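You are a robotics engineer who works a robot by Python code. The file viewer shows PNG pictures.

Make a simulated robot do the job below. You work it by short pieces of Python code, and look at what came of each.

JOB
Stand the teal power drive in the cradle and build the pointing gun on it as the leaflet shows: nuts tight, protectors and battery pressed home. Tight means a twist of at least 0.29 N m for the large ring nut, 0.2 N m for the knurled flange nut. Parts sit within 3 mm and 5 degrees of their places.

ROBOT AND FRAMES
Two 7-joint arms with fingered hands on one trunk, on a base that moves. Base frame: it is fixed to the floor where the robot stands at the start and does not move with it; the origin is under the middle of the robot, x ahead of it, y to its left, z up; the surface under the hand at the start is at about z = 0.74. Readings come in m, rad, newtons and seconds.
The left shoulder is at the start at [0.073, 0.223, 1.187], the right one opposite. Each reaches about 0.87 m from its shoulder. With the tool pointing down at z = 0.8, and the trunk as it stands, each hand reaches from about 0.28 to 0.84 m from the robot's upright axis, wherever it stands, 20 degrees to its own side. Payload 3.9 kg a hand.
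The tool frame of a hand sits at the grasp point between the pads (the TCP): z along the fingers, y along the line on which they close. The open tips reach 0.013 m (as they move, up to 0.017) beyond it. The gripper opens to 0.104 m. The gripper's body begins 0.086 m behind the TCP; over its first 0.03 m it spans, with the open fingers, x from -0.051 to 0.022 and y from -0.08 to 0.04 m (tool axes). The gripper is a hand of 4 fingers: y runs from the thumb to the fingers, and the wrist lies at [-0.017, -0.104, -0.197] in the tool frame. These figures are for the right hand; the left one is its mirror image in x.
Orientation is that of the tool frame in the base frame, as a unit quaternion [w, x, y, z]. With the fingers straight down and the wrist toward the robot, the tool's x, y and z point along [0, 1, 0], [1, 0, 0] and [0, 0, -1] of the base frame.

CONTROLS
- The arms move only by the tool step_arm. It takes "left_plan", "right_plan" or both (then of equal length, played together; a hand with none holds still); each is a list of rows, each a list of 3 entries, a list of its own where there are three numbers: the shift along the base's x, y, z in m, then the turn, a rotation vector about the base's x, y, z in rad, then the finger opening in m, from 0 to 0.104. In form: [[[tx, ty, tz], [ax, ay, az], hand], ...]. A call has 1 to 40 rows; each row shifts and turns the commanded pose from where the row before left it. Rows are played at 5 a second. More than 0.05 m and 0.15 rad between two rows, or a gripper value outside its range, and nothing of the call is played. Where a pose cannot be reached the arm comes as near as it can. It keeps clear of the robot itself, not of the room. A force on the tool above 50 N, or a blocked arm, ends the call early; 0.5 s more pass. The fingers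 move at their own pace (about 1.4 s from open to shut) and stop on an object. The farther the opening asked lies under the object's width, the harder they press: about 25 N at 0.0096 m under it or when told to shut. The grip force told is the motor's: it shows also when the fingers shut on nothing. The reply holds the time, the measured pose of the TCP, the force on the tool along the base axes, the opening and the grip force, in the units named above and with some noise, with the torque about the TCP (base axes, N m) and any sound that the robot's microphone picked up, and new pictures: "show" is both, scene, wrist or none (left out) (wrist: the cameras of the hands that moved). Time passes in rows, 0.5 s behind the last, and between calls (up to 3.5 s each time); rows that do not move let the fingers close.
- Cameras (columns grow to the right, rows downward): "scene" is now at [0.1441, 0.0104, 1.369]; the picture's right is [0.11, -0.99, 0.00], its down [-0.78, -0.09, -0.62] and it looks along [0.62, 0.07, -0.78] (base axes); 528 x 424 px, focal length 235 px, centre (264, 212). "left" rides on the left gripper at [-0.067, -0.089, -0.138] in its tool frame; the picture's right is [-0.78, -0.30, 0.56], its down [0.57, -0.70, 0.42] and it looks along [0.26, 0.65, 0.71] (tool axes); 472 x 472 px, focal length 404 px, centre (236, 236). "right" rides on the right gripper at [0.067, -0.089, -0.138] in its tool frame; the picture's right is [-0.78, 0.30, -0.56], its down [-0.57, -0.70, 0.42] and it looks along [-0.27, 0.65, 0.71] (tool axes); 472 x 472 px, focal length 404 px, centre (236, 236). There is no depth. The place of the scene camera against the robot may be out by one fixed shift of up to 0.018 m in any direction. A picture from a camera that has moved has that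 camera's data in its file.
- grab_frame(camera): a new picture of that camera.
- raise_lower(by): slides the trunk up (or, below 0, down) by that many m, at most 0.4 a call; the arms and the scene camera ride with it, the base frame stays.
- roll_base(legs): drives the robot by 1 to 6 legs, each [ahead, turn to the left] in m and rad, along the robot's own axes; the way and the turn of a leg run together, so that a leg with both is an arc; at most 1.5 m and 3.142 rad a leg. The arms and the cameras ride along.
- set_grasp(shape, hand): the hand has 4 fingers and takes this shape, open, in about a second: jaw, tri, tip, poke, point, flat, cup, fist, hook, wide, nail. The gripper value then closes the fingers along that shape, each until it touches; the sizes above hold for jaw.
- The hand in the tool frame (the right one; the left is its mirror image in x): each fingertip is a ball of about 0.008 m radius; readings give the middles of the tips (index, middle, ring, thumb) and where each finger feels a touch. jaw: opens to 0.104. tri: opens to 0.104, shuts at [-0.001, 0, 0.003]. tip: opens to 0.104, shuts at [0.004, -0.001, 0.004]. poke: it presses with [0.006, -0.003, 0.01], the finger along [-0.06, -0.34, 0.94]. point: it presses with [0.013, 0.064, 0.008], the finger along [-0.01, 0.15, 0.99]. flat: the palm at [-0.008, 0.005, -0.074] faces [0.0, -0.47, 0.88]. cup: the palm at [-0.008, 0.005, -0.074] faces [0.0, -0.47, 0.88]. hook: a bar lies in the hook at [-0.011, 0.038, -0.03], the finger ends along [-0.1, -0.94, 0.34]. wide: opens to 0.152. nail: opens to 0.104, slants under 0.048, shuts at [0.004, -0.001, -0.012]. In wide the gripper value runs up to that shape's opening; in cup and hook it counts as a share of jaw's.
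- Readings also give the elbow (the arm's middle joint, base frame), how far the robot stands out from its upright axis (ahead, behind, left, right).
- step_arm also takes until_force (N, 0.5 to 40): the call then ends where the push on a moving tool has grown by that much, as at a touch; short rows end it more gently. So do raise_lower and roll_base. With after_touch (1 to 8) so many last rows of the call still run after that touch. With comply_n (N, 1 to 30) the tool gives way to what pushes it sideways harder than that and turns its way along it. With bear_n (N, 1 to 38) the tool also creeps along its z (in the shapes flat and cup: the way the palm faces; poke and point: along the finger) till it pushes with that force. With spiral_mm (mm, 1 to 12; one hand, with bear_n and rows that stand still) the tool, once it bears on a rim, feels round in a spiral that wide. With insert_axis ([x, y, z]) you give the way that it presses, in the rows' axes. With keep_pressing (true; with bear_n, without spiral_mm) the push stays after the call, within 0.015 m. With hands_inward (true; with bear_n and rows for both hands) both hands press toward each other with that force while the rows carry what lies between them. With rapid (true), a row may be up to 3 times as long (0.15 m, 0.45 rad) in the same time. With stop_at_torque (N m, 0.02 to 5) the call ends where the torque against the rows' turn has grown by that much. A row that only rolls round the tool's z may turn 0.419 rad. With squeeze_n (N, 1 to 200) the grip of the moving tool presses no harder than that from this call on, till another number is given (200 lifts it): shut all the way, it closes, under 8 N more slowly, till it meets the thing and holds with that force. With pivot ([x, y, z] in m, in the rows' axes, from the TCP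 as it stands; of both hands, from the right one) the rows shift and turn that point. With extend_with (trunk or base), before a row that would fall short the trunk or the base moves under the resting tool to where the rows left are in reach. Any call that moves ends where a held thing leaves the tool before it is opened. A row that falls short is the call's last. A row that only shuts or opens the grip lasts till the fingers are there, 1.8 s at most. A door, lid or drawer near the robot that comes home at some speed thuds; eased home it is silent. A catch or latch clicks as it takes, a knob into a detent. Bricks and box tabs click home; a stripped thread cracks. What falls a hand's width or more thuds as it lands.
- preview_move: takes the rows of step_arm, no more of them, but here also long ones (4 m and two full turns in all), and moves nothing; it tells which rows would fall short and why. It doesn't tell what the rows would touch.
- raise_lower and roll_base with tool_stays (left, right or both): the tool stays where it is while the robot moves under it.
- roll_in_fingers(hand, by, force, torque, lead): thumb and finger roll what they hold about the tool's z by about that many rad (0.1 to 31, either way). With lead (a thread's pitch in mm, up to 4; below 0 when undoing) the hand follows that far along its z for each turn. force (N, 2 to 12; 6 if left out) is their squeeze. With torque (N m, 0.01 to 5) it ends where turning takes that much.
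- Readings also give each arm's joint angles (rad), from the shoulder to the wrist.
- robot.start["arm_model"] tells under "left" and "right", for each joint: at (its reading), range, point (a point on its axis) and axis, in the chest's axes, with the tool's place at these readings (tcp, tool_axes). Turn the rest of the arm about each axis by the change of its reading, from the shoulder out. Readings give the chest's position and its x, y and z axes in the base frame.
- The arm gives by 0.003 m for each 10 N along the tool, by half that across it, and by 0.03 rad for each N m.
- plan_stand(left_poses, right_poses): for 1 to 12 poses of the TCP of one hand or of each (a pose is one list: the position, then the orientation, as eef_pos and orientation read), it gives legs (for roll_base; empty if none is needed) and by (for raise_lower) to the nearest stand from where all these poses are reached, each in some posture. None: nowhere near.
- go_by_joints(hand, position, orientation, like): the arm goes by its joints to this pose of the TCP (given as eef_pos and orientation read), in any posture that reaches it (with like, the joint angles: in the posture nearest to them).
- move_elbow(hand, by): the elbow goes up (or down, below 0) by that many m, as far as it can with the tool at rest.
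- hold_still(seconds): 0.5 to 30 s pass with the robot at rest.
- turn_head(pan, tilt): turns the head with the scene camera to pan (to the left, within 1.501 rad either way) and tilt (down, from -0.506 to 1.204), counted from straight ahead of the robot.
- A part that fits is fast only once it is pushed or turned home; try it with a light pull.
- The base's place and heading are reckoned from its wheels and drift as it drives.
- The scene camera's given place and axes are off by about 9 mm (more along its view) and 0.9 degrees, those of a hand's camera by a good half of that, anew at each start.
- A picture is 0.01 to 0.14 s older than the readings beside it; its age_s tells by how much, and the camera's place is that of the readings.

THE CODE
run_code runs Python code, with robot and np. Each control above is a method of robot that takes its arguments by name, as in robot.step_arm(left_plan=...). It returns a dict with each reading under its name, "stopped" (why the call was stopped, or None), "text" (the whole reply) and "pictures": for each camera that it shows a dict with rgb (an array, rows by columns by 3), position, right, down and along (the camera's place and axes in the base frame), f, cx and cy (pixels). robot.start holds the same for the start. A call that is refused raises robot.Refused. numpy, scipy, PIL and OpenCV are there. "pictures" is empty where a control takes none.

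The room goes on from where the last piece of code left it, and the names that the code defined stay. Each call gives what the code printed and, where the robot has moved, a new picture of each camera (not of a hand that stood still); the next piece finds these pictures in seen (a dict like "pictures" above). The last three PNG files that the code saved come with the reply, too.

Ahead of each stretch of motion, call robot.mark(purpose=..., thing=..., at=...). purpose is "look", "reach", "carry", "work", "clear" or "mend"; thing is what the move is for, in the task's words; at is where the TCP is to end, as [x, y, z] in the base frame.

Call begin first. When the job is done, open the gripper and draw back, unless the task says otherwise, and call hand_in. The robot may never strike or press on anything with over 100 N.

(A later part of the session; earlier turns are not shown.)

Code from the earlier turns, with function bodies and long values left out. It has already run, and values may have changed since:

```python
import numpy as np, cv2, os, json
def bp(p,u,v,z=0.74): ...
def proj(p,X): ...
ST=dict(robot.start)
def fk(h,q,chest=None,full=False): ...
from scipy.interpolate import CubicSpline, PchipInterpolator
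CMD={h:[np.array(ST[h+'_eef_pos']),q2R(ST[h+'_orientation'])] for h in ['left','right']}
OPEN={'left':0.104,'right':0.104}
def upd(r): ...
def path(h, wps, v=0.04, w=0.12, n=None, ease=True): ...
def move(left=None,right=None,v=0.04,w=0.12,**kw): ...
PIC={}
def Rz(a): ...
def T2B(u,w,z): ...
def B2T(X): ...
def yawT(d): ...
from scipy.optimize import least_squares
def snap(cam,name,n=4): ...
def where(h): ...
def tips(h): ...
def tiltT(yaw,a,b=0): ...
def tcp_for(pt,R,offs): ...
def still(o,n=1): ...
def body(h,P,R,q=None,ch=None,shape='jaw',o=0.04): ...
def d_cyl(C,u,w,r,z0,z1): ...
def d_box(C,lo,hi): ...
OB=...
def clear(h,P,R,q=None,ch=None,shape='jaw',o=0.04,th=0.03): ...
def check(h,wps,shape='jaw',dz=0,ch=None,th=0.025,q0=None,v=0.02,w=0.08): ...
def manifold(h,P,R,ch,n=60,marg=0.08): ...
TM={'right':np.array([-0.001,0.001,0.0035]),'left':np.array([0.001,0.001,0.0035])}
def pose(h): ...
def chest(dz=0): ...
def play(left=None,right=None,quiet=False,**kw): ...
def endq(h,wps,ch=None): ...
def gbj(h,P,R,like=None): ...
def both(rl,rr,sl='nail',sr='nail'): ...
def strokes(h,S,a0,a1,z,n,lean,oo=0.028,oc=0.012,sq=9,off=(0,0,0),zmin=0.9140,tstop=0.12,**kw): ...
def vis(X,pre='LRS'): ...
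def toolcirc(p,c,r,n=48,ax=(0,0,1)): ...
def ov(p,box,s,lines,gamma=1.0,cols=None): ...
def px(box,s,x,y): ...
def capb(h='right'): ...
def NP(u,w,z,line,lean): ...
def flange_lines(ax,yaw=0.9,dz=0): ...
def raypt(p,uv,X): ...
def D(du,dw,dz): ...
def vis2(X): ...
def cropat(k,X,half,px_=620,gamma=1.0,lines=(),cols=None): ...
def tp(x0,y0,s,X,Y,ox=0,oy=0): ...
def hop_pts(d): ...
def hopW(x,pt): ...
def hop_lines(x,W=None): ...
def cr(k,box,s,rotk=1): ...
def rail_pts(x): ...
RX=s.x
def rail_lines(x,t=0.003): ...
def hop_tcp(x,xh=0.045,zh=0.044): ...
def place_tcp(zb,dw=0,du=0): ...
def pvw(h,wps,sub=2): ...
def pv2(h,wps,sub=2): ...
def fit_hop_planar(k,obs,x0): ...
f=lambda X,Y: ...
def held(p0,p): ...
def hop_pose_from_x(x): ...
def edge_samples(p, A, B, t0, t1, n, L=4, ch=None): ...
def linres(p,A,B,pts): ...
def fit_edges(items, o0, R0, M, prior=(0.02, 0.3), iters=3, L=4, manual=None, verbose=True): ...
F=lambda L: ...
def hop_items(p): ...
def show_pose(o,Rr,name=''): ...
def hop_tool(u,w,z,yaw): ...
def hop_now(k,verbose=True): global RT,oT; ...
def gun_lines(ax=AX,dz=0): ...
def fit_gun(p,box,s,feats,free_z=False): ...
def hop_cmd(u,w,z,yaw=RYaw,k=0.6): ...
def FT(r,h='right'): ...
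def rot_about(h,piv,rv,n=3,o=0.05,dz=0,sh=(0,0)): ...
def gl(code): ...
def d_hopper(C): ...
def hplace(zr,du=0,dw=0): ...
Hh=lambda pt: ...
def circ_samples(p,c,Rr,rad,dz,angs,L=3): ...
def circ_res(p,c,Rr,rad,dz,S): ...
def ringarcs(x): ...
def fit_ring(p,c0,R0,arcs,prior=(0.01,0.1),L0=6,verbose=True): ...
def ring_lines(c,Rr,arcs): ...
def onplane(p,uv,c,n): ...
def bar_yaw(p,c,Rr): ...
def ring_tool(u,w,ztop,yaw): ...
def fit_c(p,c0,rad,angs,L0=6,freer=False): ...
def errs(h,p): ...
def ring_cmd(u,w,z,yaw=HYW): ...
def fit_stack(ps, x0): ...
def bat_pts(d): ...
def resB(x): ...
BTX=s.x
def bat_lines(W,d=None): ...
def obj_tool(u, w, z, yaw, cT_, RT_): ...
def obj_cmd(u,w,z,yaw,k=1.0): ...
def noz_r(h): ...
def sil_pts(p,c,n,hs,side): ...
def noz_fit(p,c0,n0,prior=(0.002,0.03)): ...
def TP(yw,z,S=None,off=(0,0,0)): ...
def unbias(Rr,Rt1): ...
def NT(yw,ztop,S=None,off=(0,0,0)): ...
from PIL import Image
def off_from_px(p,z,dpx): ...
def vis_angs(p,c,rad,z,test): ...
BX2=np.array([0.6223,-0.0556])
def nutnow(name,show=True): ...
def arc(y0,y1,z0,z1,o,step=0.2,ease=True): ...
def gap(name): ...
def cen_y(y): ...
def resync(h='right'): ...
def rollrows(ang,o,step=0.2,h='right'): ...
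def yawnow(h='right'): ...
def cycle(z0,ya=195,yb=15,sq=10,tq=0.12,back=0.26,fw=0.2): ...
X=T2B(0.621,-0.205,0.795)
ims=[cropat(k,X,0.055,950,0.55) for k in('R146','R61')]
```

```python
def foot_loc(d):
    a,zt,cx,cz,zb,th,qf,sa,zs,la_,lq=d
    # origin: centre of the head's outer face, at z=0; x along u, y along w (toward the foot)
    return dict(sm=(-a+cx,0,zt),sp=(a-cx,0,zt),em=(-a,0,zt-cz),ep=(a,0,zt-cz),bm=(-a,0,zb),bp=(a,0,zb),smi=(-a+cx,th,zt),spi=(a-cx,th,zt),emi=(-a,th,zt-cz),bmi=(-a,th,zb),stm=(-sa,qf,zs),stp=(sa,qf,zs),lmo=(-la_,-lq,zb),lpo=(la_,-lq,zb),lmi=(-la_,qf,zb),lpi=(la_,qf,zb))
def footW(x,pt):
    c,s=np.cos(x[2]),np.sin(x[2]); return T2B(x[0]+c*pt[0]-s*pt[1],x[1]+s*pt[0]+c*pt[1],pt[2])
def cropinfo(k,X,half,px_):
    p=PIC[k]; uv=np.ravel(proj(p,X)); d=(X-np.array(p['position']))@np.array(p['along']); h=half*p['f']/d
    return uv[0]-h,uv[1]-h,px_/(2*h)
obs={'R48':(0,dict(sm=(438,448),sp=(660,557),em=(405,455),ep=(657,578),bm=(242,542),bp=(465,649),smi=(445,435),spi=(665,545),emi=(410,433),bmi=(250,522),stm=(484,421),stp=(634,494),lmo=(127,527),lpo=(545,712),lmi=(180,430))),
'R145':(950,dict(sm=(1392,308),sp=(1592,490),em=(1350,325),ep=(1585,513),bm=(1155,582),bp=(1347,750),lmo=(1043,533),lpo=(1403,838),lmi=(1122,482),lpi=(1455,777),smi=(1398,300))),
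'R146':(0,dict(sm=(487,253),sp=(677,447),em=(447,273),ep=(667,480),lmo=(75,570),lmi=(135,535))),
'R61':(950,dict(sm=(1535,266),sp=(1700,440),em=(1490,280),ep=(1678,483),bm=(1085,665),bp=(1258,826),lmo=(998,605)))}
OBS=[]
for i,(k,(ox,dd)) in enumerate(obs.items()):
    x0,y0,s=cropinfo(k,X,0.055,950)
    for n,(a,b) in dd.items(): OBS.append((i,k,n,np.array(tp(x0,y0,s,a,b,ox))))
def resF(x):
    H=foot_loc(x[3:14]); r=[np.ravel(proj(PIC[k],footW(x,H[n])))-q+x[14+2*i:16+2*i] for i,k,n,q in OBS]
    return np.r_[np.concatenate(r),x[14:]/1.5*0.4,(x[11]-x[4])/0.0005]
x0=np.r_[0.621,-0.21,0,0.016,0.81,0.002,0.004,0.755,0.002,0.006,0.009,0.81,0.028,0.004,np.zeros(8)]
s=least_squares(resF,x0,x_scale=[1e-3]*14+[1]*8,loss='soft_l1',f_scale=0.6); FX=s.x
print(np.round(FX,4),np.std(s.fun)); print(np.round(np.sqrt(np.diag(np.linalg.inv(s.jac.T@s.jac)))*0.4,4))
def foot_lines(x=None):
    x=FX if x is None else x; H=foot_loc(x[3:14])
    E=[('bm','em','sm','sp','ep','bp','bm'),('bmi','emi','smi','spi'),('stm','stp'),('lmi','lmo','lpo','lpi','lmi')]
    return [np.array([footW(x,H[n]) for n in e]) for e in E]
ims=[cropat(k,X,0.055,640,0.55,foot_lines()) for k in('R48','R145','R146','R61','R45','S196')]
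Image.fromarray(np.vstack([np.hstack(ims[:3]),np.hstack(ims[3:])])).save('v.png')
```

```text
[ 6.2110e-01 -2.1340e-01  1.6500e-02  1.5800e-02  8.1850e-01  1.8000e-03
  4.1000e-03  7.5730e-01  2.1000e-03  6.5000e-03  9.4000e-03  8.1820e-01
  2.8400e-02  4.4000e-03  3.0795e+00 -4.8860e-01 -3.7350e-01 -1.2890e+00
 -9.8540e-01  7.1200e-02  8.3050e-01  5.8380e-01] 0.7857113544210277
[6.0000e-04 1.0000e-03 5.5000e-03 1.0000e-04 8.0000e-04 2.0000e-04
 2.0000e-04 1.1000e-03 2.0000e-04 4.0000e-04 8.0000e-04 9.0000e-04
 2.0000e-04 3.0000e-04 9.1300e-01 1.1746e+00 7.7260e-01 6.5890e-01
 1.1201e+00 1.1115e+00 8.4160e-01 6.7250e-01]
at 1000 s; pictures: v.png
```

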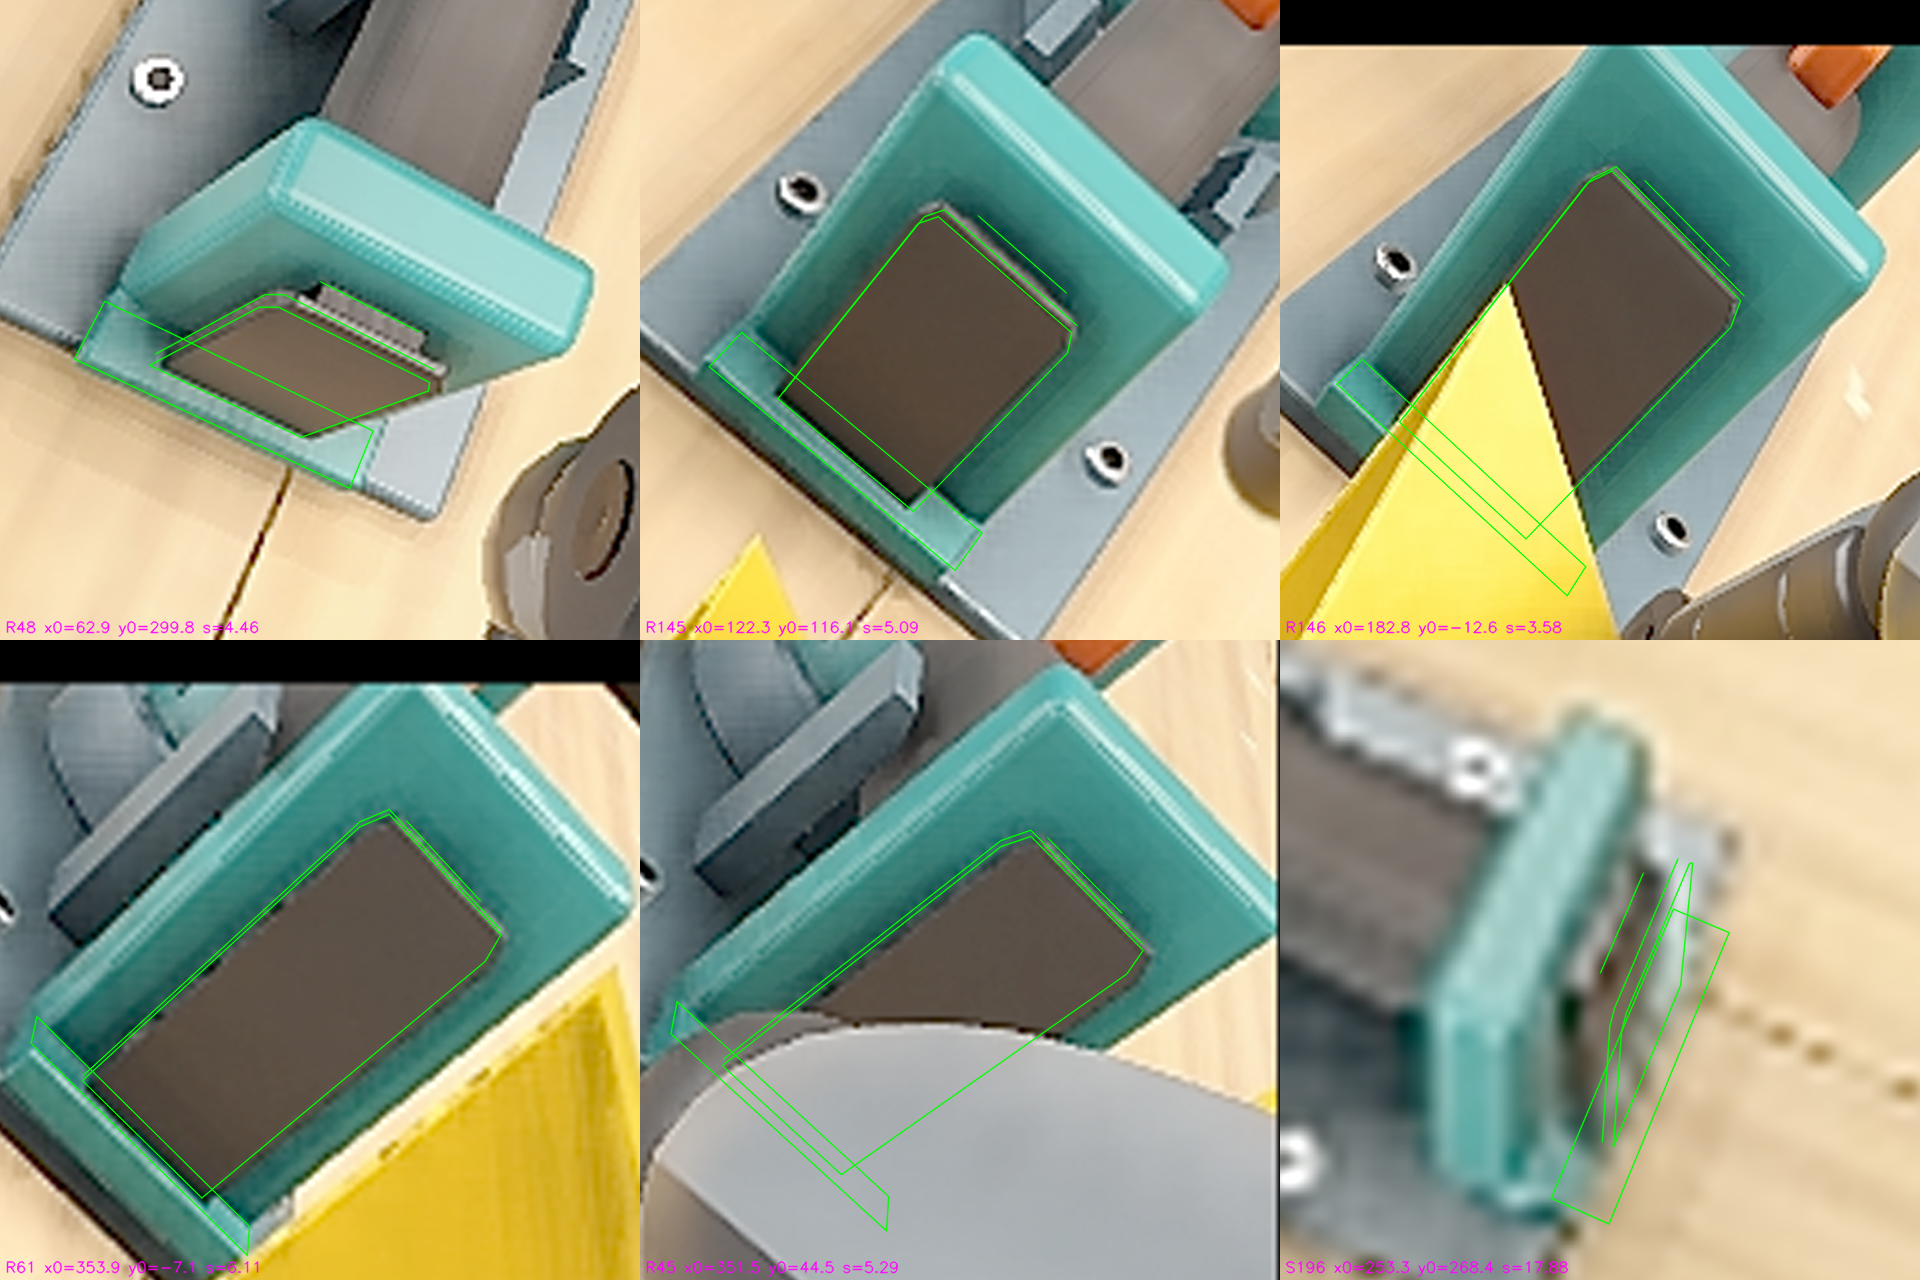

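```python
BYAW=np.degrees(BTX[2])-90
def BG(lean,dz=0,off=(0,0),xg=-0.026,zg=0.072,yaw=None):
    R=tiltT(BYAW if yaw is None else yaw,0,lean)
    c=B2T(hopW(BTX,(xg,0,zg)))+[off[0],off[1],dz]
    return tcp_for(c,R,TM['right']),R
print(BYAW, B2T(BG(12)[1][:,2]).round(2), B2T(BG(12)[0]).round(4))
Rb=Rz(BTX[2])
def d_bat(C):
    L=(C-[BTX[0],BTX[1],0.7407])@Rb
    return d_box(L,(-0.0493,-0.028,0),(0,0.028,0.089))
OB['batt']=d_bat
OB['top']=lambda C: np.minimum.reduce([d_cyl(C,*BX2,0.0148,1.0,1.075),d_cyl(C,*BX2,0.008,1.0,1.117),d_cyl(C,*BX2,0.029,1.0,1.06)])
ch=chest(-0.17)
q0=np.array([1.4,0.3,-1.46,1.5,0.9,-1.5,1.2])
for lean in(0,8,12,16,20):
    P,R=BG(lean)
    m=manifold('right',P,R,ch,30,marg=0.1)
    mn={}
    for dz in np.arange(0,0.3,0.01):
        Pz,_=BG(lean,dz)
        for k,x in clear('right',Pz,R,None,None,'tri',0.085,0.05).items():
            if k not in mn or x[0]<mn[k][0]: mn[k]=(x[0],round(dz,2),x[1])
    print(lean,len(m),mn)
```

```text
55.25614371967325 [-0.17  0.12 -0.98] [ 0.8543 -0.0162  0.8163]
0 17 {'leaf': (0.023, np.float64(0.0), [0.847, -0.084, 0.936]), 'batt': (0.013, np.float64(0.0), [0.873, 0.032, 0.812]), 'handle': (-0.026, np.float64(0.05), [0.744, -0.056, 1.011])}
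8 15 {'leaf': (0.006, np.float64(0.0), [0.861, -0.094, 0.93]), 'batt': (0.013, np.float64(0.0), [0.873, 0.032, 0.814]), 'handle': (-0.01, np.float64(0.04), [0.762, -0.068, 1.009])}
12 15 {'leaf': (-0.003, np.float64(0.0), [0.868, -0.099, 0.927]), 'batt': (0.013, np.float64(0.0), [0.874, 0.032, 0.815]), 'handle': (-0.0, np.float64(0.04), [0.771, -0.074, 1.012])}
16 21 {'leaf': (-0.01, np.float64(0.0), [0.874, -0.103, 0.922]), 'prop': (0.047, np.float64(0.0), [0.862, -0.107, 0.956]), 'batt': (0.013, np.float64(0.0), [0.874, 0.032, 0.816]), 'handle': (0.011, np.float64(0.03), [0.78, -0.08, 1.004])}
20 19 {'leaf': (-0.018, np.float64(0.0), [0.88, -0.107, 0.917]), 'prop': (0.04, np.float64(0.0), [0.864, -0.149, 0.996]), 'batt': (0.013, np.float64(0.0), [0.891, 0.02, 0.809]), 'handle': (0.022, np.float64(0.03), [0.79, -0.087, 1.006])}
at 1000 s; pictures: none, as the robot has not moved
```

```python
from scipy.optimize import minimize
def BGx(x,dz,zg=0.073,xg=-0.026):
    du,dw,dy,lean,tl=x
    R=tiltT(BYAW+dy,tl,lean); c=B2T(hopW(BTX,(xg,0,zg)))+[du,dw,dz]
    return tcp_for(c,R,TM['right']),R
def clr(P,R,o,keys=('leaf','handle','batt','hopper','barrel','drive','top')):
    C,r=body('right',P,R,None,None,'tri',o); return {k:float((OB[k](C)-r).min()) for k in keys}
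for lean in(0,3,6,9):
    for tl in(-8,-4,0,4,8):
        print(lean,tl,[ {k:round(v,3) for k,v in clr(*BGx((0,0,0,lean,tl),dz),0.095,('leaf','handle')).items()} for dz in(0,0.02,0.05)])
P,R=pose('right')
cam=P+R@np.array([0.067,-0.095,-0.145])
th_=np.linspace(0,2*np.pi,40); s_=PIC['S196']; rt,dn=np.array(s_['right']),np.array(s_['down'])
ring=np.array([cam+0.026*(np.cos(a)*rt+np.sin(a)*dn) for a in th_])
a=cropat('S196',cam,0.1,700,0.7,[ring])
Image.fromarray(a).save('v.png')
```

```text
0 -8 [{'leaf': 0.023, 'handle': 0.034}, {'leaf': 0.027, 'handle': 0.018}, {'leaf': 0.034, 'handle': -0.012}]
0 -4 [{'leaf': 0.023, 'handle': 0.027}, {'leaf': 0.028, 'handle': 0.01}, {'leaf': 0.035, 'handle': -0.02}]
0 0 [{'leaf': 0.023, 'handle': 0.023}, {'leaf': 0.03, 'handle': 0.003}, {'leaf': 0.036, 'handle': -0.026}]
0 4 [{'leaf': 0.024, 'handle': 0.017}, {'leaf': 0.031, 'handle': -0.003}, {'leaf': 0.037, 'handle': -0.022}]
0 8 [{'leaf': 0.026, 'handle': 0.013}, {'leaf': 0.031, 'handle': -0.006}, {'leaf': 0.039, 'handle': -0.015}]
3 -8 [{'leaf': 0.016, 'handle': 0.035}, {'leaf': 0.024, 'handle': 0.015}, {'leaf': 0.034, 'handle': -0.012}]
3 -4 [{'leaf': 0.017, 'handle': 0.027}, {'leaf': 0.026, 'handle': 0.007}, {'leaf': 0.035, 'handle': -0.023}]
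3 0 [{'leaf': 0.017, 'handle': 0.02}, {'leaf': 0.026, 'handle': -0.0}, {'leaf': 0.036, 'handle': -0.021}]
3 4 [{'leaf': 0.018, 'handle': 0.015}, {'leaf': 0.027, 'handle': -0.004}, {'leaf': 0.037, 'handle': -0.015}]
3 8 [{'leaf': 0.02, 'handle': 0.012}, {'leaf': 0.028, 'handle': -0.004}, {'leaf': 0.039, 'handle': -0.009}]
6 -8 [{'leaf': 0.009, 'handle': 0.033}, {'leaf': 0.017, 'handle': 0.014}, {'leaf': 0.031, 'handle': -0.01}]
6 -4 [{'leaf': 0.011, 'handle': 0.024}, {'leaf': 0.019, 'handle': 0.005}, {'leaf': 0.031, 'handle': -0.018}]
6 0 [{'leaf': 0.01, 'handle': 0.018}, {'leaf': 0.02, 'handle': -0.001}, {'leaf': 0.033, 'handle': -0.014}]
6 4 [{'leaf': 0.011, 'handle': 0.014}, {'leaf': 0.02, 'handle': -0.002}, {'leaf': 0.034, 'handle': -0.008}]
6 8 [{'leaf': 0.013, 'handle': 0.013}, {'leaf': 0.021, 'handle': 0.001}, {'leaf': 0.034, 'handle': -0.002}]
9 -8 [{'leaf': 0.002, 'handle': 0.032}, {'leaf': 0.01, 'handle': 0.014}, {'leaf': 0.024, 'handle': -0.005}]
9 -4 [{'leaf': 0.005, 'handle': 0.024}, {'leaf': 0.012, 'handle': 0.006}, {'leaf': 0.024, 'handle': -0.01}]
9 0 [{'leaf': 0.004, 'handle': 0.018}, {'leaf': 0.014, 'handle': 0.001}, {'leaf': 0.026, 'handle': -0.008}]
9 4 [{'leaf': 0.004, 'handle': 0.016}, {'leaf': 0.013, 'handle': 0.002}, {'leaf': 0.028, 'handle': -0.001}]
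9 8 [{'leaf': 0.006, 'handle': 0.016}, {'leaf': 0.014, 'handle': 0.006}, {'leaf': 0.028, 'handle': 0.005}]
at 1000 s; pictures: v.png
```

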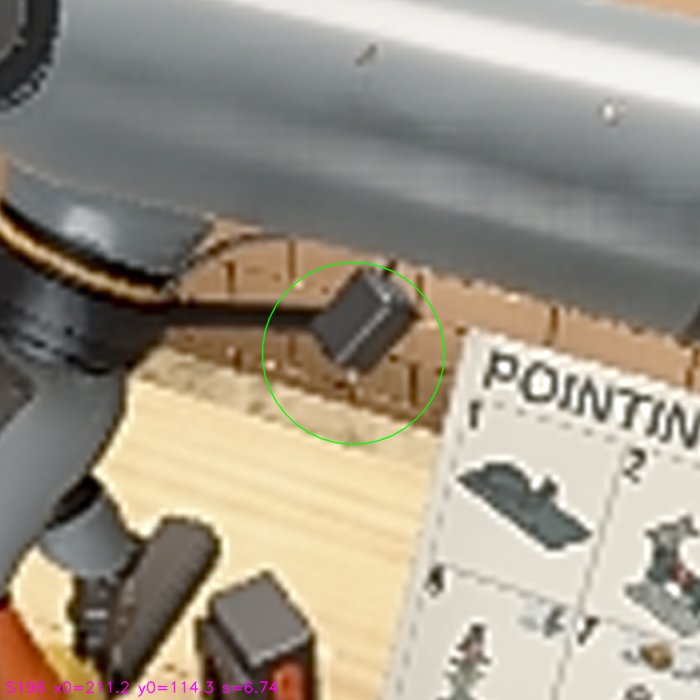

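```python
kn=np.array([0,0.02,0.04,0.07,0.12,0.2])
def traj(v):
    X_=np.vstack([[0,0,0,v[0],v[1]],v[2:].reshape(-1,5)*[0.001,0.001,1,1,1]]); return PchipInterpolator(kn,X_)
zs_=np.r_[np.arange(0,0.08,0.005),np.arange(0.08,0.21,0.015)]
def obj(v,pr=False):
    f=traj(v); cs=[]
    for dz in zs_:
        c=clr(*BGx(f(dz),dz),0.095,('leaf','handle','batt','hopper')); 
        cs+=[c['leaf'],c['handle'],c['batt']+0.006,c['hopper']]
        if pr: print(round(dz,3),np.round(f(dz)*[1000,1000,1,1,1],1),{k:round(x,3) for k,x in c.items()})
    cs=np.array(cs); X_=f(kn)*[1000,1000,1,1,1]
    return 0.003*np.log(np.exp(-cs/0.003).sum())*1000+0.002*(np.diff(X_,axis=0)**2).sum()+0.03*v[1]**2
best_=[]
for init in([0,0,5,10,0,0,0]+[15,25,0,0,0]*4,[0,0,5,0,5,0,0]+[10,0,15,5,0]*4,[3,0,10,5,0,5,0]+[25,10,0,8,0]*4):
    s=minimize(obj,np.array(init,float),method='L-BFGS-B',options=dict(maxiter=40,eps=0.05)); best_.append((s.fun,s.x)); print(s.fun)
best_.sort(key=lambda x:x[0]); obj(best_[0][1],True)
```

```text
-13.903521487485586
-16.01764876334687
-11.75544902415634
0.0 [ 0.   0.   0.  -2.9 -3.6] {'leaf': 0.026, 'handle': 0.025, 'batt': 0.017, 'hopper': 0.058}
0.005 [-2.6  2.1 -0.2 -2.5 -8. ] {'leaf': 0.028, 'handle': 0.027, 'batt': 0.018, 'hopper': 0.054}
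0.01 [ -5.1   3.5  -0.3  -2.2 -11.9] {'leaf': 0.03, 'handle': 0.032, 'batt': 0.018, 'hopper': 0.051}
0.015 [ -7.5   4.3  -0.3  -1.9 -14.9] {'leaf': 0.032, 'handle': 0.035, 'batt': 0.019, 'hopper': 0.049}
0.02 [ -9.7   4.6  -0.3  -1.7 -16.7] {'leaf': 0.033, 'handle': 0.036, 'batt': 0.02, 'hopper': 0.048}
0.025 [-12.2   3.7   0.4  -1.6 -17.6] {'leaf': 0.034, 'handle': 0.036, 'batt': 0.022, 'hopper': 0.049}
0.03 [-14.8   1.8   2.   -1.5 -18.3] {'leaf': 0.033, 'handle': 0.036, 'batt': 0.024, 'hopper': 0.053}
0.035 [-16.9  -0.    3.9  -1.5 -18.9] {'leaf': 0.033, 'handle': 0.036, 'batt': 0.027, 'hopper': 0.058}
0.04 [-17.7  -0.9   5.6  -1.4 -19.3] {'leaf': 0.032, 'handle': 0.036, 'batt': 0.028, 'hopper': 0.064}
0.045 [-17.5  -0.8   7.   -1.1 -19.7] {'leaf': 0.033, 'handle': 0.035, 'batt': 0.029, 'hopper': 0.069}
0.05 [-17.1  -0.7   8.5  -0.4 -20.1] {'leaf': 0.033, 'handle': 0.035, 'batt': 0.029, 'hopper': 0.075}
0.055 [-16.5  -0.5   9.9   0.3 -20.5] {'leaf': 0.033, 'handle': 0.035, 'batt': 0.031, 'hopper': 0.081}
0.06 [-15.8  -0.3  11.2   1.1 -20.8] {'leaf': 0.033, 'handle': 0.036, 'batt': 0.033, 'hopper': 0.087}
0.065 [-15.2  -0.1  12.4   1.9 -21. ] {'leaf': 0.033, 'handle': 0.037, 'batt': 0.035, 'hopper': 0.092}
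0.07 [-14.7   0.1  13.3   2.4 -21.1] {'leaf': 0.034, 'handle': 0.037, 'batt': 0.038, 'hopper': 0.097}
0.075 [-14.3   0.2  14.1   2.8 -21.1] {'leaf': 0.035, 'handle': 0.037, 'batt': 0.041, 'hopper': 0.1}
0.08 [-14.    0.2  14.8   3.2 -20.9] {'leaf': 0.036, 'handle': 0.037, 'batt': 0.045, 'hopper': 0.103}
0.095 [-13.    0.4  16.5   4.3 -20. ] {'leaf': 0.04, 'handle': 0.039, 'batt': 0.058, 'hopper': 0.111}
0.11 [-12.2   0.6  17.9   5.1 -19.1] {'leaf': 0.045, 'handle': 0.041, 'batt': 0.073, 'hopper': 0.119}
0.125 [-11.6   0.9  19.    5.2 -18.5] {'leaf': 0.05, 'handle': 0.044, 'batt': 0.087, 'hopper': 0.126}
0.14 [-11.1   1.4  20.    5.2 -18.1] {'leaf': 0.055, 'handle': 0.05, 'batt': 0.102, 'hopper': 0.133}
0.155 [-10.6   2.   20.9   5.  -17.7] {'leaf': 0.061, 'handle': 0.058, 'batt': 0.116, 'hopper': 0.14}
0.17 [-10.2   2.8  21.7   4.6 -17.4] {'leaf': 0.067, 'handle': 0.067, 'batt': 0.131, 'hopper': 0.147}
0.185 [ -9.9   3.7  22.2   3.9 -17.1] {'leaf': 0.073, 'handle': 0.072, 'batt': 0.146, 'hopper': 0.154}
0.2 [ -9.7   4.7  22.6   2.8 -17. ] {'leaf': 0.08, 'handle': 0.072, 'batt': 0.161, 'hopper': 0.159}
at 1000 s; pictures: none, as the robot has not moved
```

```python
AP={0.29:(-0.010,0.004,20,3,-17),0.12:(-0.010,0.004,20,3,-17),0.07:(-0.014,0.001,12,2,-19),0.04:(-0.015,0,5,0,-18),0.02:(-0.008,0.003,0,-1,-13),0.0:(0,0,0,-1,-2)}
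P,R=CMD['right']
up=[(P+[0,0,0.004],R,0.075),(P+[0,0,0.085],yawT(150),0.085),(T2B(0.72,-0.045,1.165),tiltT(120,-6,0),0.09),(*BGx(AP[0.29],0.29),0.095)]
print(check('right',up,'tri',th=0.05))
qW=endq('right',up); print(qW.round(2))
sv=list(CMD['right']); so=OPEN['right']
ch=chest(-0.17)
for dz in np.linspace(0,-0.17,5):
    c_=chest(dz); P_,R_=fk('right',qW,c_)[:2]; print('R',round(dz,2),clear('right',P_,R_,qW,c_,'tri',0.095,0.06))
    ql=np.array(ST['left_joint angles']); P_,R_=fk('left',ql,c_)[:2]; C_,r_=body('left',P_,R_,ql,c_,'jaw',0.05); print('L',B2T(P_).round(3),(C_[:,2]-r_).min().round(3),clear('left',P_,R_,ql,c_,'jaw',0.05,0.1))
CMD['right']=list(BGx(AP[0.12],0.12)); OPEN['right']=0.095
dn=[(*BGx(AP[z],z),0.095) for z in(0.07,0.04,0.02,0.0)]
check('right',dn,'tri',ch=ch,q0=qW,th=0.06)
CMD['right']=sv; OPEN['right']=so
s_=PIC['S196']
for z in(0.74,0.80):
    print(z,[B2T(np.ravel(bp(s_,a,b,z))).round(3).tolist() for a,b in((165,140),(120,188),(78,228),(170,155),(75,262))])
Image.fromarray(ov(s_,(0,100,220,320),4,[],0.8)).save('v.png')
```

```text
right ik 0.0001 q [1.44, 0.56, -1.43, 1.34, 1.55, -0.44, 0.09] clear {'barrel': (0.019, [0.664, -0.07, 1.061]), 'handle': (0.016, [0.575, -0.047, 1.061]), 'top': (0.007, [0.664, -0.07, 1.061])}
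(np.float64(0.0001017640197301933), {'barrel': (0.019, [0.664, -0.07, 1.061]), 'handle': (0.016, [0.575, -0.047, 1.061]), 'top': (0.007, [0.664, -0.07, 1.061])})
[ 1.44  0.56 -1.43  1.34  1.55 -0.44  0.09]
R 0.0 {}
L [0.399 0.241 0.978] 0.966 {}
R -0.04 {}
L [0.399 0.241 0.936] 0.924 {}
R -0.08 {}
L [0.399 0.241 0.893] 0.881 {'hopper': (0.098, [0.466, 0.147, 1.039])}
R -0.13 {'handle': (0.057, [0.752, -0.128, 1.093])}
L [0.399 0.241 0.851] 0.839 {'hopper': (0.098, [0.466, 0.147, 0.996])}
R -0.17 {'leaf': (0.048, [0.83, -0.063, 0.917]), 'handle': (0.036, [0.752, -0.128, 1.051])}
L [0.399 0.241 0.808] 0.796 {'hopper': (0.098, [0.466, 0.147, 0.954])}
right ik 0.0002 q [1.3, 0.27, -1.46, 1.04, 1.02, -0.68, 0.64] clear {'leaf': (0.025, [0.843, -0.087, 0.936]), 'handle': (0.023, [0.754, -0.084, 0.972]), 'batt': (0.016, [0.884, -0.032, 0.853]), 'prop': (0.054, [0.822, -0.116, 0.953]), 'drive': (0.033, [0.718, -0.075, 0.956]), 'barrel': (0.05, [0.714, -0.088, 0.96]), 'top': (0.053, [0.714, -0.088, 0.96]), 'hopper': (0.052, [0.718, -0.075, 0.956])}
0.74 [[1.142, 0.652, 0.74], [0.769, 0.601, 0.74], [0.537, 0.586, 0.74], [1.05, 0.545, 0.74], [0.43, 0.47, 0.74]]
0.8 [[1.081, 0.578, 0.8], [0.738, 0.53, 0.8], [0.524, 0.516, 0.8], [0.997, 0.479, 0.8], [0.426, 0.41, 0.8]]
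at 1000 s; pictures: v.png
```

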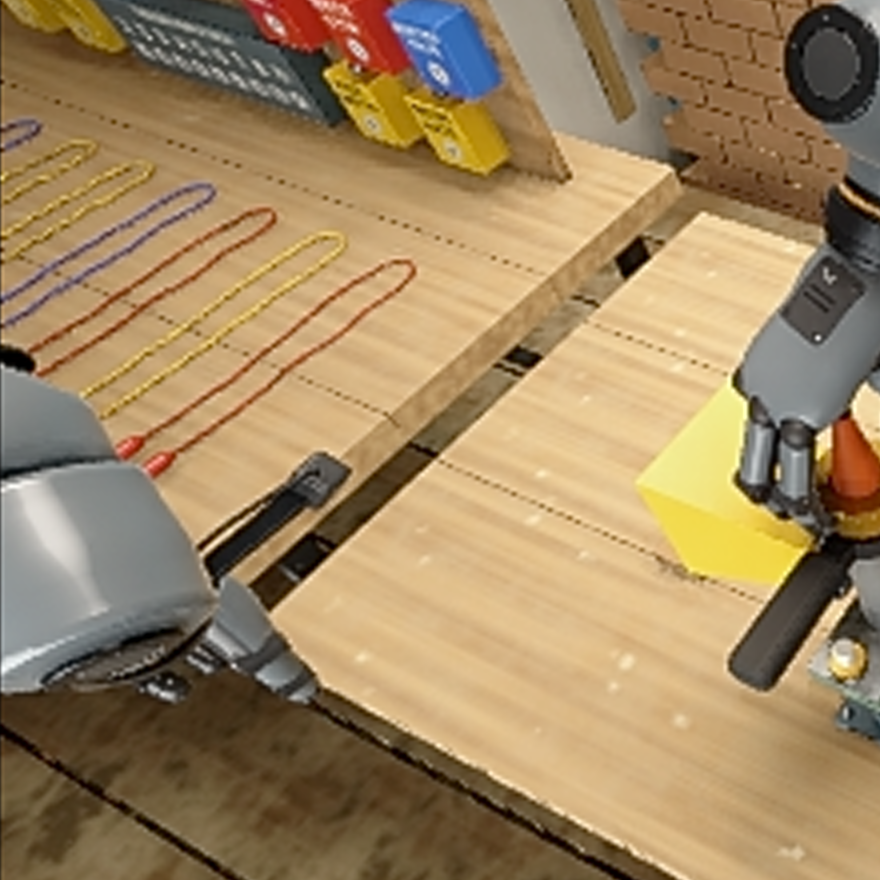

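```python
P,R=CMD['right']
robot.mark(purpose='clear',thing='ring nut',at=(P+[0,0,0.088]).tolist())
rows=still(0.074,1)
r=play(right=rows+path('right',[(P+[0,0,0.012],R,0.078),(P+[0,0,0.088],yawT(152),0.085)],v=0.03) if False else rows,quiet=True)
print(FT(r),r['right_opening'])
r=move(right=[(P+[0,0,0.088],yawT(152),0.085)],v=0.03,quiet=True); print(FT(r),r['stopped'])
W1=BGx(AP[0.29],0.29)
robot.mark(purpose='reach',thing='battery',at=BGx(AP[0.0],0)[0].tolist())
r=move(right=[(T2B(0.72,-0.045,1.165),tiltT(120,-6,0),0.09),(*W1,0.095)],v=0.04,w=0.13)
where('right'); print(ST['chest position'])
p=snap('right','R197'); s_=snap('scene','S197')
```

```text
(array([-0.21,  0.37,  0.25]), array([-0.027,  0.017,  0.   ])) 0.0745
(array([ 0.07,  0.29, -0.3 ]), array([ 0.046, -0.022, -0.02 ])) None
right meas-cmd mm [-0.1  0.2 -2.4] rad [-0.002  0.003 -0.013]
t 1006.1 stopped: None
  right P [0.8232, 0.1896, 1.1044] F [-0.2, -0.2, 0.0] T [0.02, 0.0, -0.01] open 0.0951 grip 0.0 q [1.44, 0.55, -1.44, 1.33, 1.52, -0.43, 0.12]
   right joints allow a turn about the tool's z of : [0.0, 0.0]
right T [ 0.8437 -0.013   1.1044] yaw 74.4 z-axis [ 0.025  0.294 -0.956]
[0.3105, -0.2781, 1.3303]
at 1006 s; pictures: scene, right
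```

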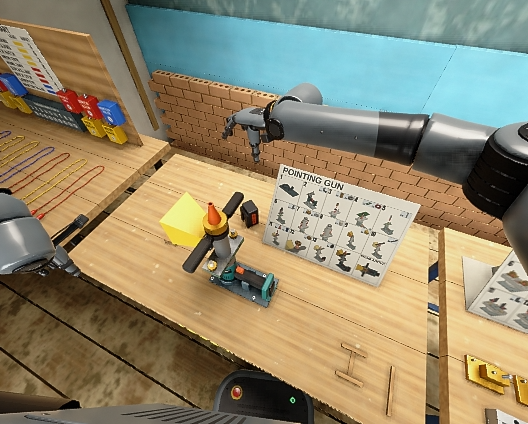

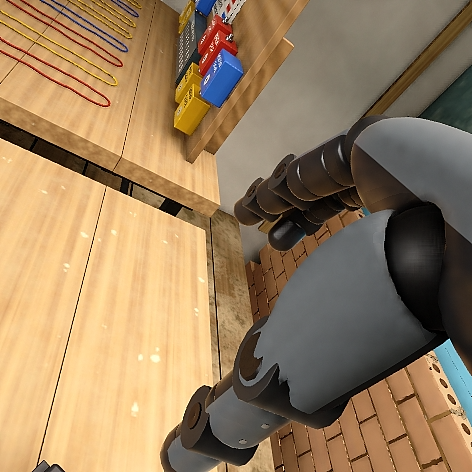

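```python
q=np.array(ST['right_joint angles'])
for dz in np.linspace(0,-0.17,7):
    c_=chest(dz); P_,R_=fk('right',q,c_)[:2]; print('R',round(dz,2),clear('right',P_,R_,q,c_,'tri',0.095,0.06))
r=upd(robot.raise_lower(by=-0.17)); print(r['stopped'],r['clock'],FT(r),FT(r,'left'))
for h in('left','right'): CMD[h]=list(pose(h)); where(h)
print(ST['chest position'])
p=snap('right','R198'); s_=snap('scene','S198')
W=lambda pt:hopW(BTX,pt)
Image.fromarray(np.hstack([ov(p,(0,0,472,472),2,bat_lines(W),0.7),ov(s_,(120,60,356,296),4,bat_lines(W),0.8)])).save('v.png')
```

```text
R 0.0 {}
R -0.03 {}
R -0.06 {}
R -0.08 {}
R -0.11 {}
R -0.14 {'leaf': (0.058, [0.832, -0.063, 0.944]), 'handle': (0.046, [0.753, -0.126, 1.078])}
R -0.17 {'leaf': (0.046, [0.832, -0.063, 0.915]), 'handle': (0.035, [0.753, -0.126, 1.05])}
None 1008.9 (array([ 0.83, -1.23, -0.1 ]), array([0.041, 0.042, 0.01 ])) (array([-0.22,  0.77, -0.5 ]), array([ 0.01 , -0.044,  0.   ]))
left T [0.3977 0.2409 0.8086] yaw 90.2 z-axis [-0.002 -0.004 -1.   ]
right T [ 0.8443 -0.0135  0.9375] yaw 74.6 z-axis [ 0.027  0.295 -0.955]
[0.3098, -0.2787, 1.1597]
at 1009 s; pictures: scene, right, left, v.png
```

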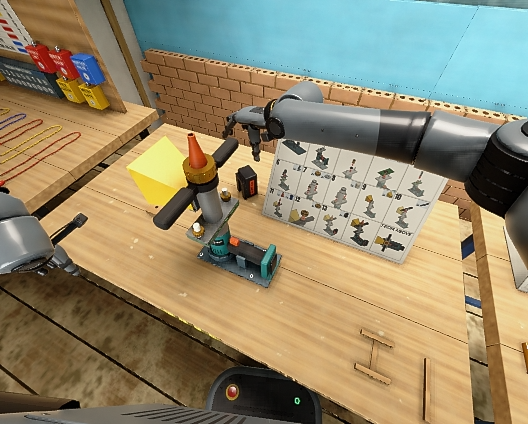

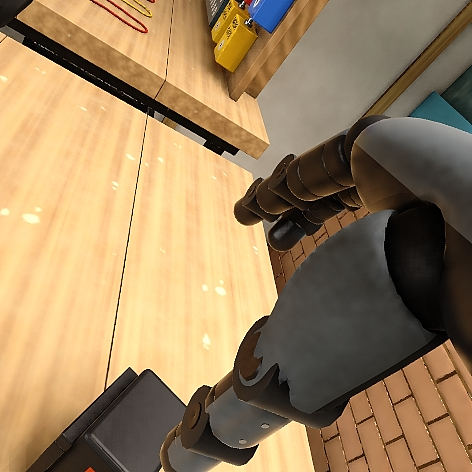

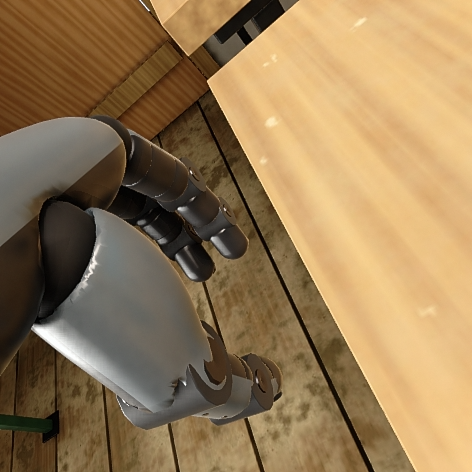

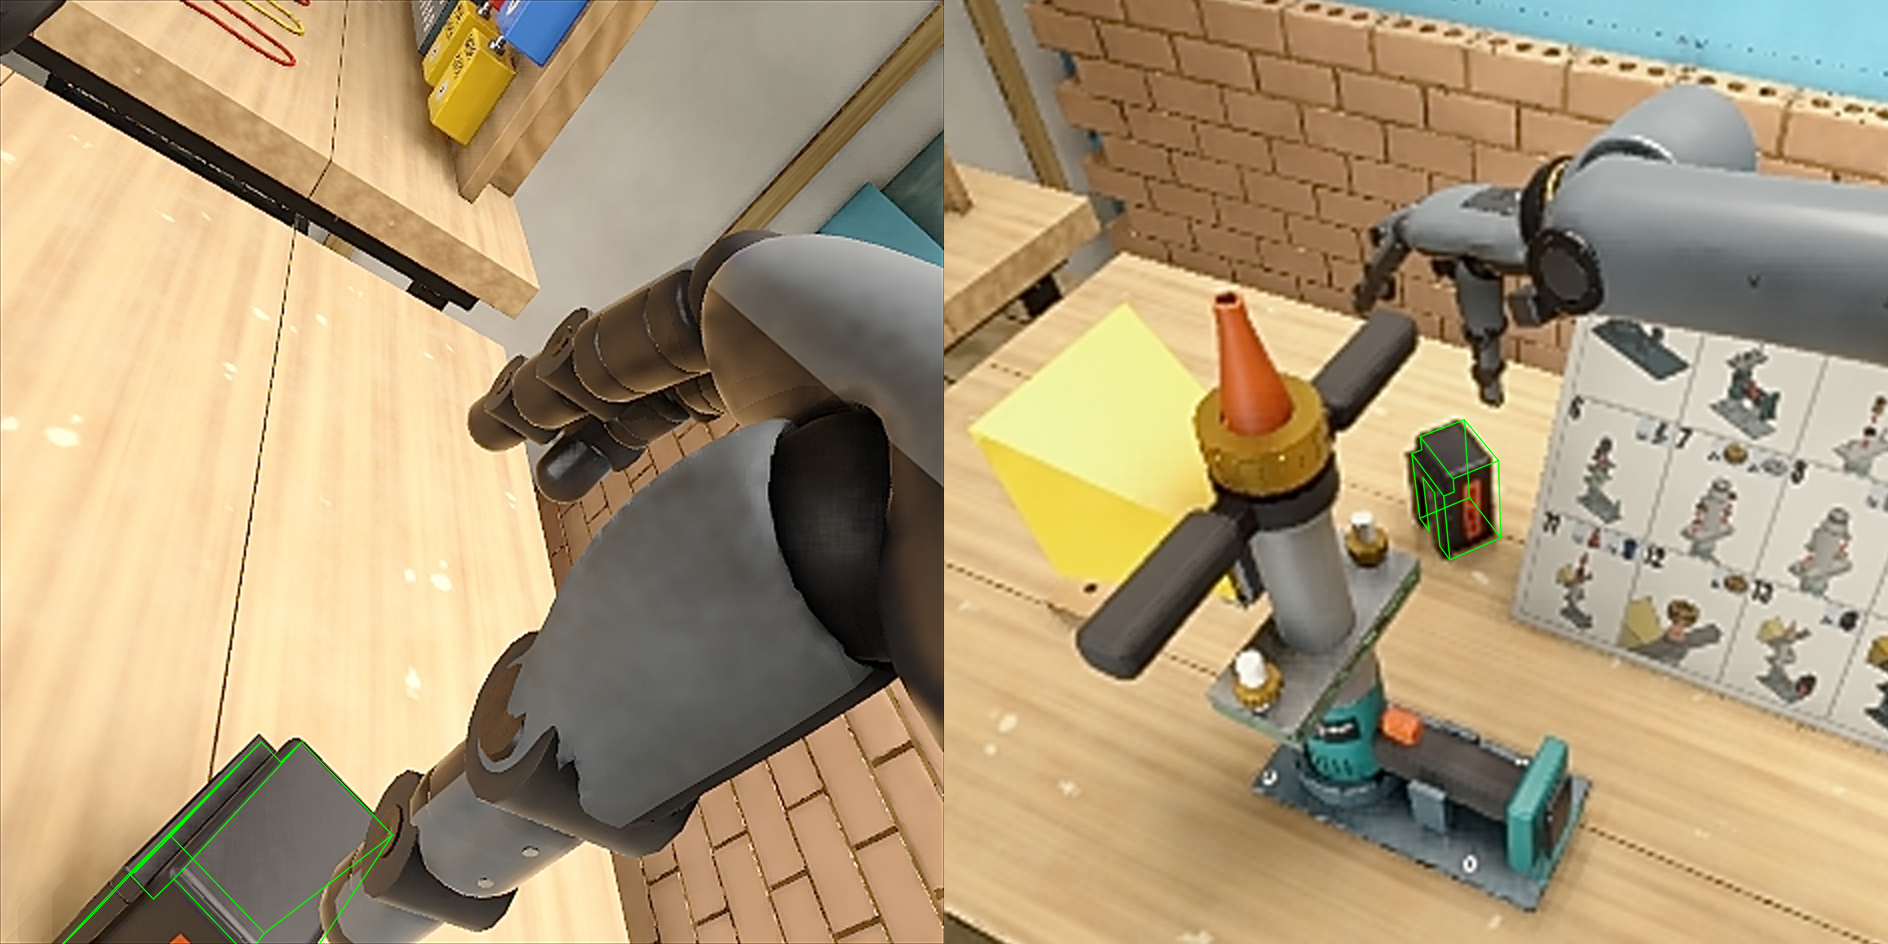

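```python
Xd=np.ravel(bp(s_,120+(1090-944)/4,60+588/4,0.7407)); print('spot',B2T(Xd))
dn=[(*BGx(AP[z],z),0.095) for z in(0.07,0.04)]
print(check('right',dn+[(*BGx(AP[z],z),0.095) for z in(0.02,0.0)],'tri',th=0.04))
r=move(right=dn,v=0.02,w=0.08)
where('right')
p=snap('right','R199'); s_=snap('scene','S199')
Image.fromarray(np.hstack([ov(p,(0,0,472,472),2,bat_lines(W),0.7),ov(s_,(120,60,356,296),4,bat_lines(W),0.8)])).save('v.png')
ks=[k for k in ('S0','S1','L0','L12','L15','L24','S198') if k in PIC]; print(ks)
Image.fromarray(np.hstack([cropat(k,Xd,0.05,270) for k in ks])).save('v2.png')
```

```text
spot [0.66647929 0.22805088 0.7407    ]
right ik 0.0002 q [1.3, 0.26, -1.47, 1.03, 1.02, -0.67, 0.64] clear {'handle': (0.023, [0.754, -0.085, 0.972]), 'leaf': (0.025, [0.843, -0.087, 0.936]), 'batt': (0.016, [0.884, -0.032, 0.853]), 'drive': (0.033, [0.718, -0.075, 0.956])}
(np.float64(0.0002093307263629847), {'handle': (0.023, [0.754, -0.085, 0.972]), 'leaf': (0.025, [0.843, -0.087, 0.936]), 'batt': (0.016, [0.884, -0.032, 0.853]), 'drive': (0.033, [0.718, -0.075, 0.956])})
right meas-cmd mm [ 1.3  0.3 -1.4] rad [0.001 0.005 0.003]
t 1010.6 stopped: None
  right P [0.82, 0.1849, 0.8553] F [-0.8, -0.1, 0.2] T [0.02, -0.01, 0.0] open 0.0951 grip 0.0 q [1.13, 0.46, -1.36, 1.34, 0.57, -0.5, 0.85]
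   right joints allow a turn about the tool's z of : [1.745, -0.175]
right T [ 0.8395 -0.0168  0.8553] yaw 60.3 z-axis [ 0.148  0.271 -0.951]
['S0', 'S1', 'L0', 'L12', 'L15', 'L24', 'S198']
at 1011 s; pictures: scene, right, v.png, v2.png
```

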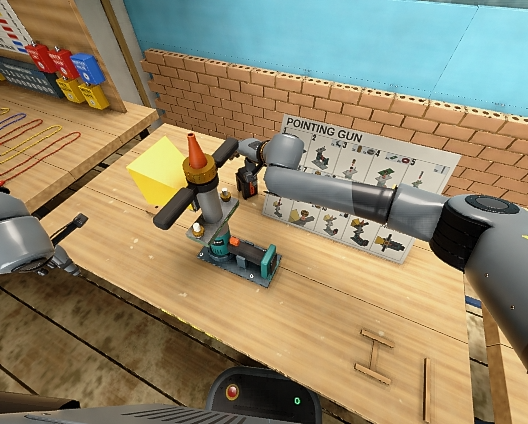

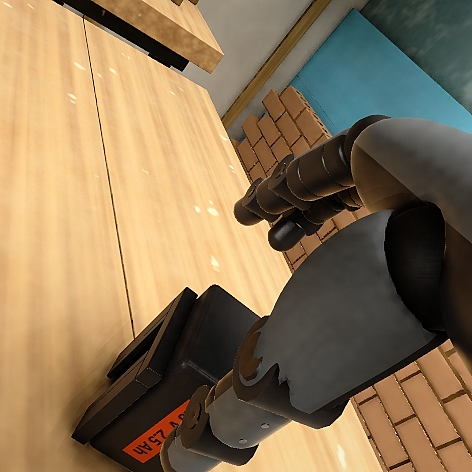

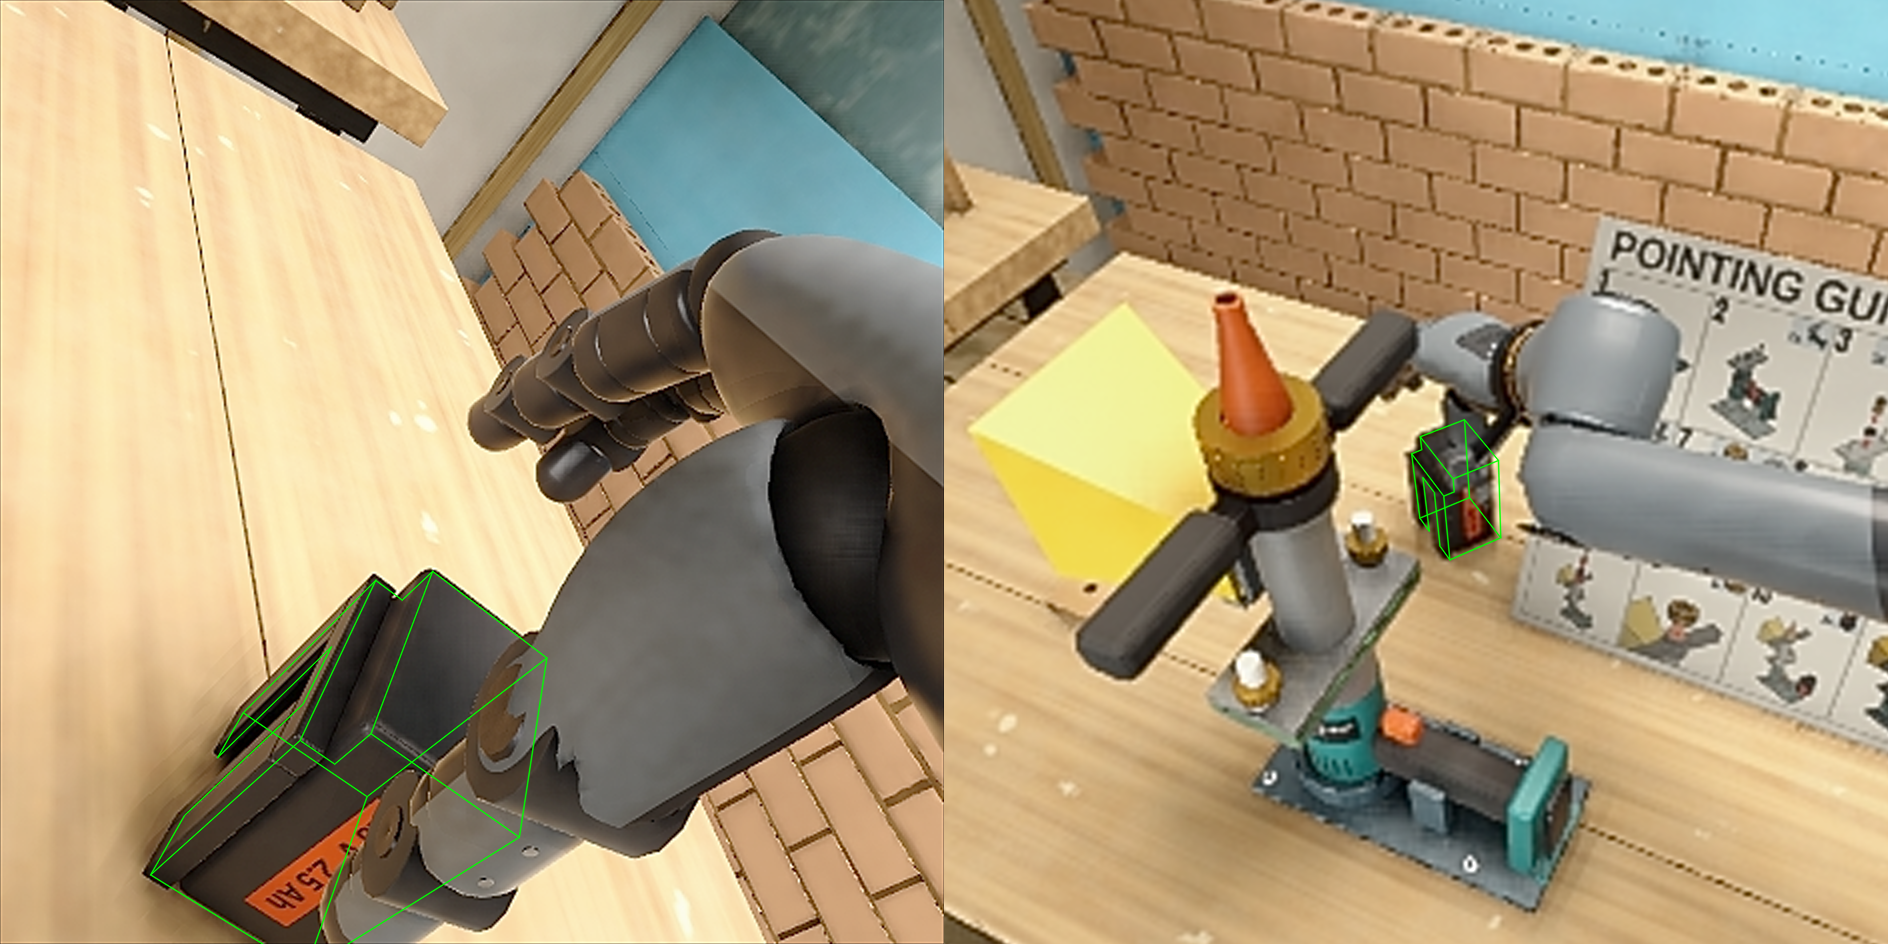

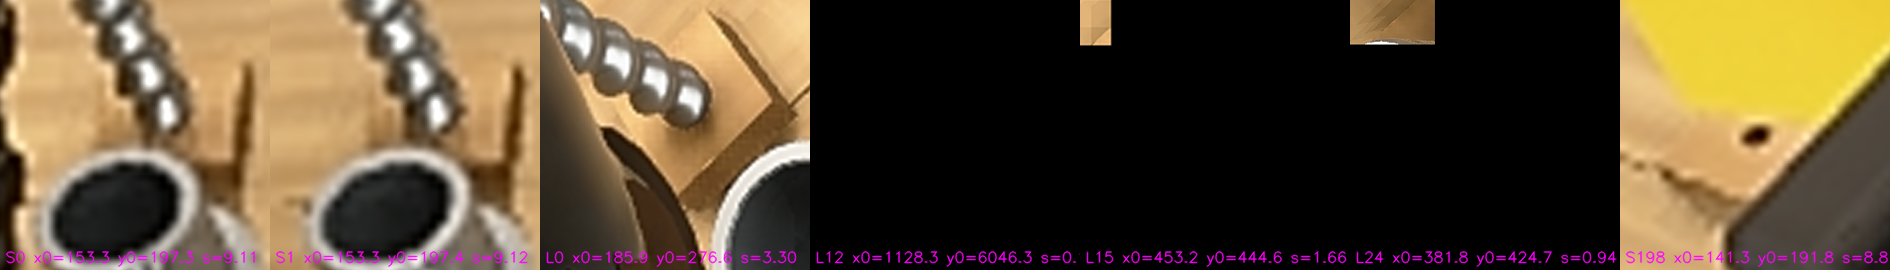

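```python
AP[0.0]=(0,0,0,0,0)
dn=[(*BGx(AP[0.02],0.02),0.092),(*BGx(AP[0.0],0.0),0.074)]
print(check('right',dn,'tri',th=0.03))
r=move(right=dn,v=0.015,w=0.08)
where('right')
p=snap('right','R200'); s_=snap('scene','S200')
Image.fromarray(np.hstack([ov(p,(0,0,472,472),2,bat_lines(W),0.6),ov(s_,(120,60,356,296),4,bat_lines(W),0.8)])).save('v.png')
print((tips('right')-[BTX[0],BTX[1],0.7407])@Rb)
```

```text
right ik 0.0001 q [1.31, 0.24, -1.43, 0.98, 1.09, -0.71, 0.56] clear {'batt': (0.008, [0.888, 0.015, 0.813]), 'handle': (0.022, [0.76, -0.081, 0.974]), 'leaf': (0.023, [0.847, -0.084, 0.937])}
(np.float64(5.3790546412750514e-05), {'batt': (0.008, [0.888, 0.015, 0.813]), 'handle': (0.022, [0.76, -0.081, 0.974]), 'leaf': (0.023, [0.847, -0.084, 0.937])})
right meas-cmd mm [ 0.3  1.3 -1.1] rad [0.003 0.004 0.005]
t 1012.2 stopped: None
  right P [0.8338, 0.1906, 0.8161] F [-0.3, 0.5, 0.0] T [0.0, 0.02, 0.01] open 0.0729 grip 0.0 q [1.3, 0.23, -1.41, 0.97, 1.09, -0.71, 0.53]
   right joints allow a turn about the tool's z of : [1.047, -0.349]
right T [ 0.8542 -0.0146  0.8161] yaw 55.6 z-axis [-0.003  0.003 -1.   ]
[[-0.01295109 -0.04385957  0.07160441]
 [-0.03545338 -0.04338241  0.07140707]
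 [-0.05567918  0.00638222  0.13055958]
 [-0.0255383   0.0443749   0.07294193]]
at 1012 s; pictures: scene, right, v.png
```

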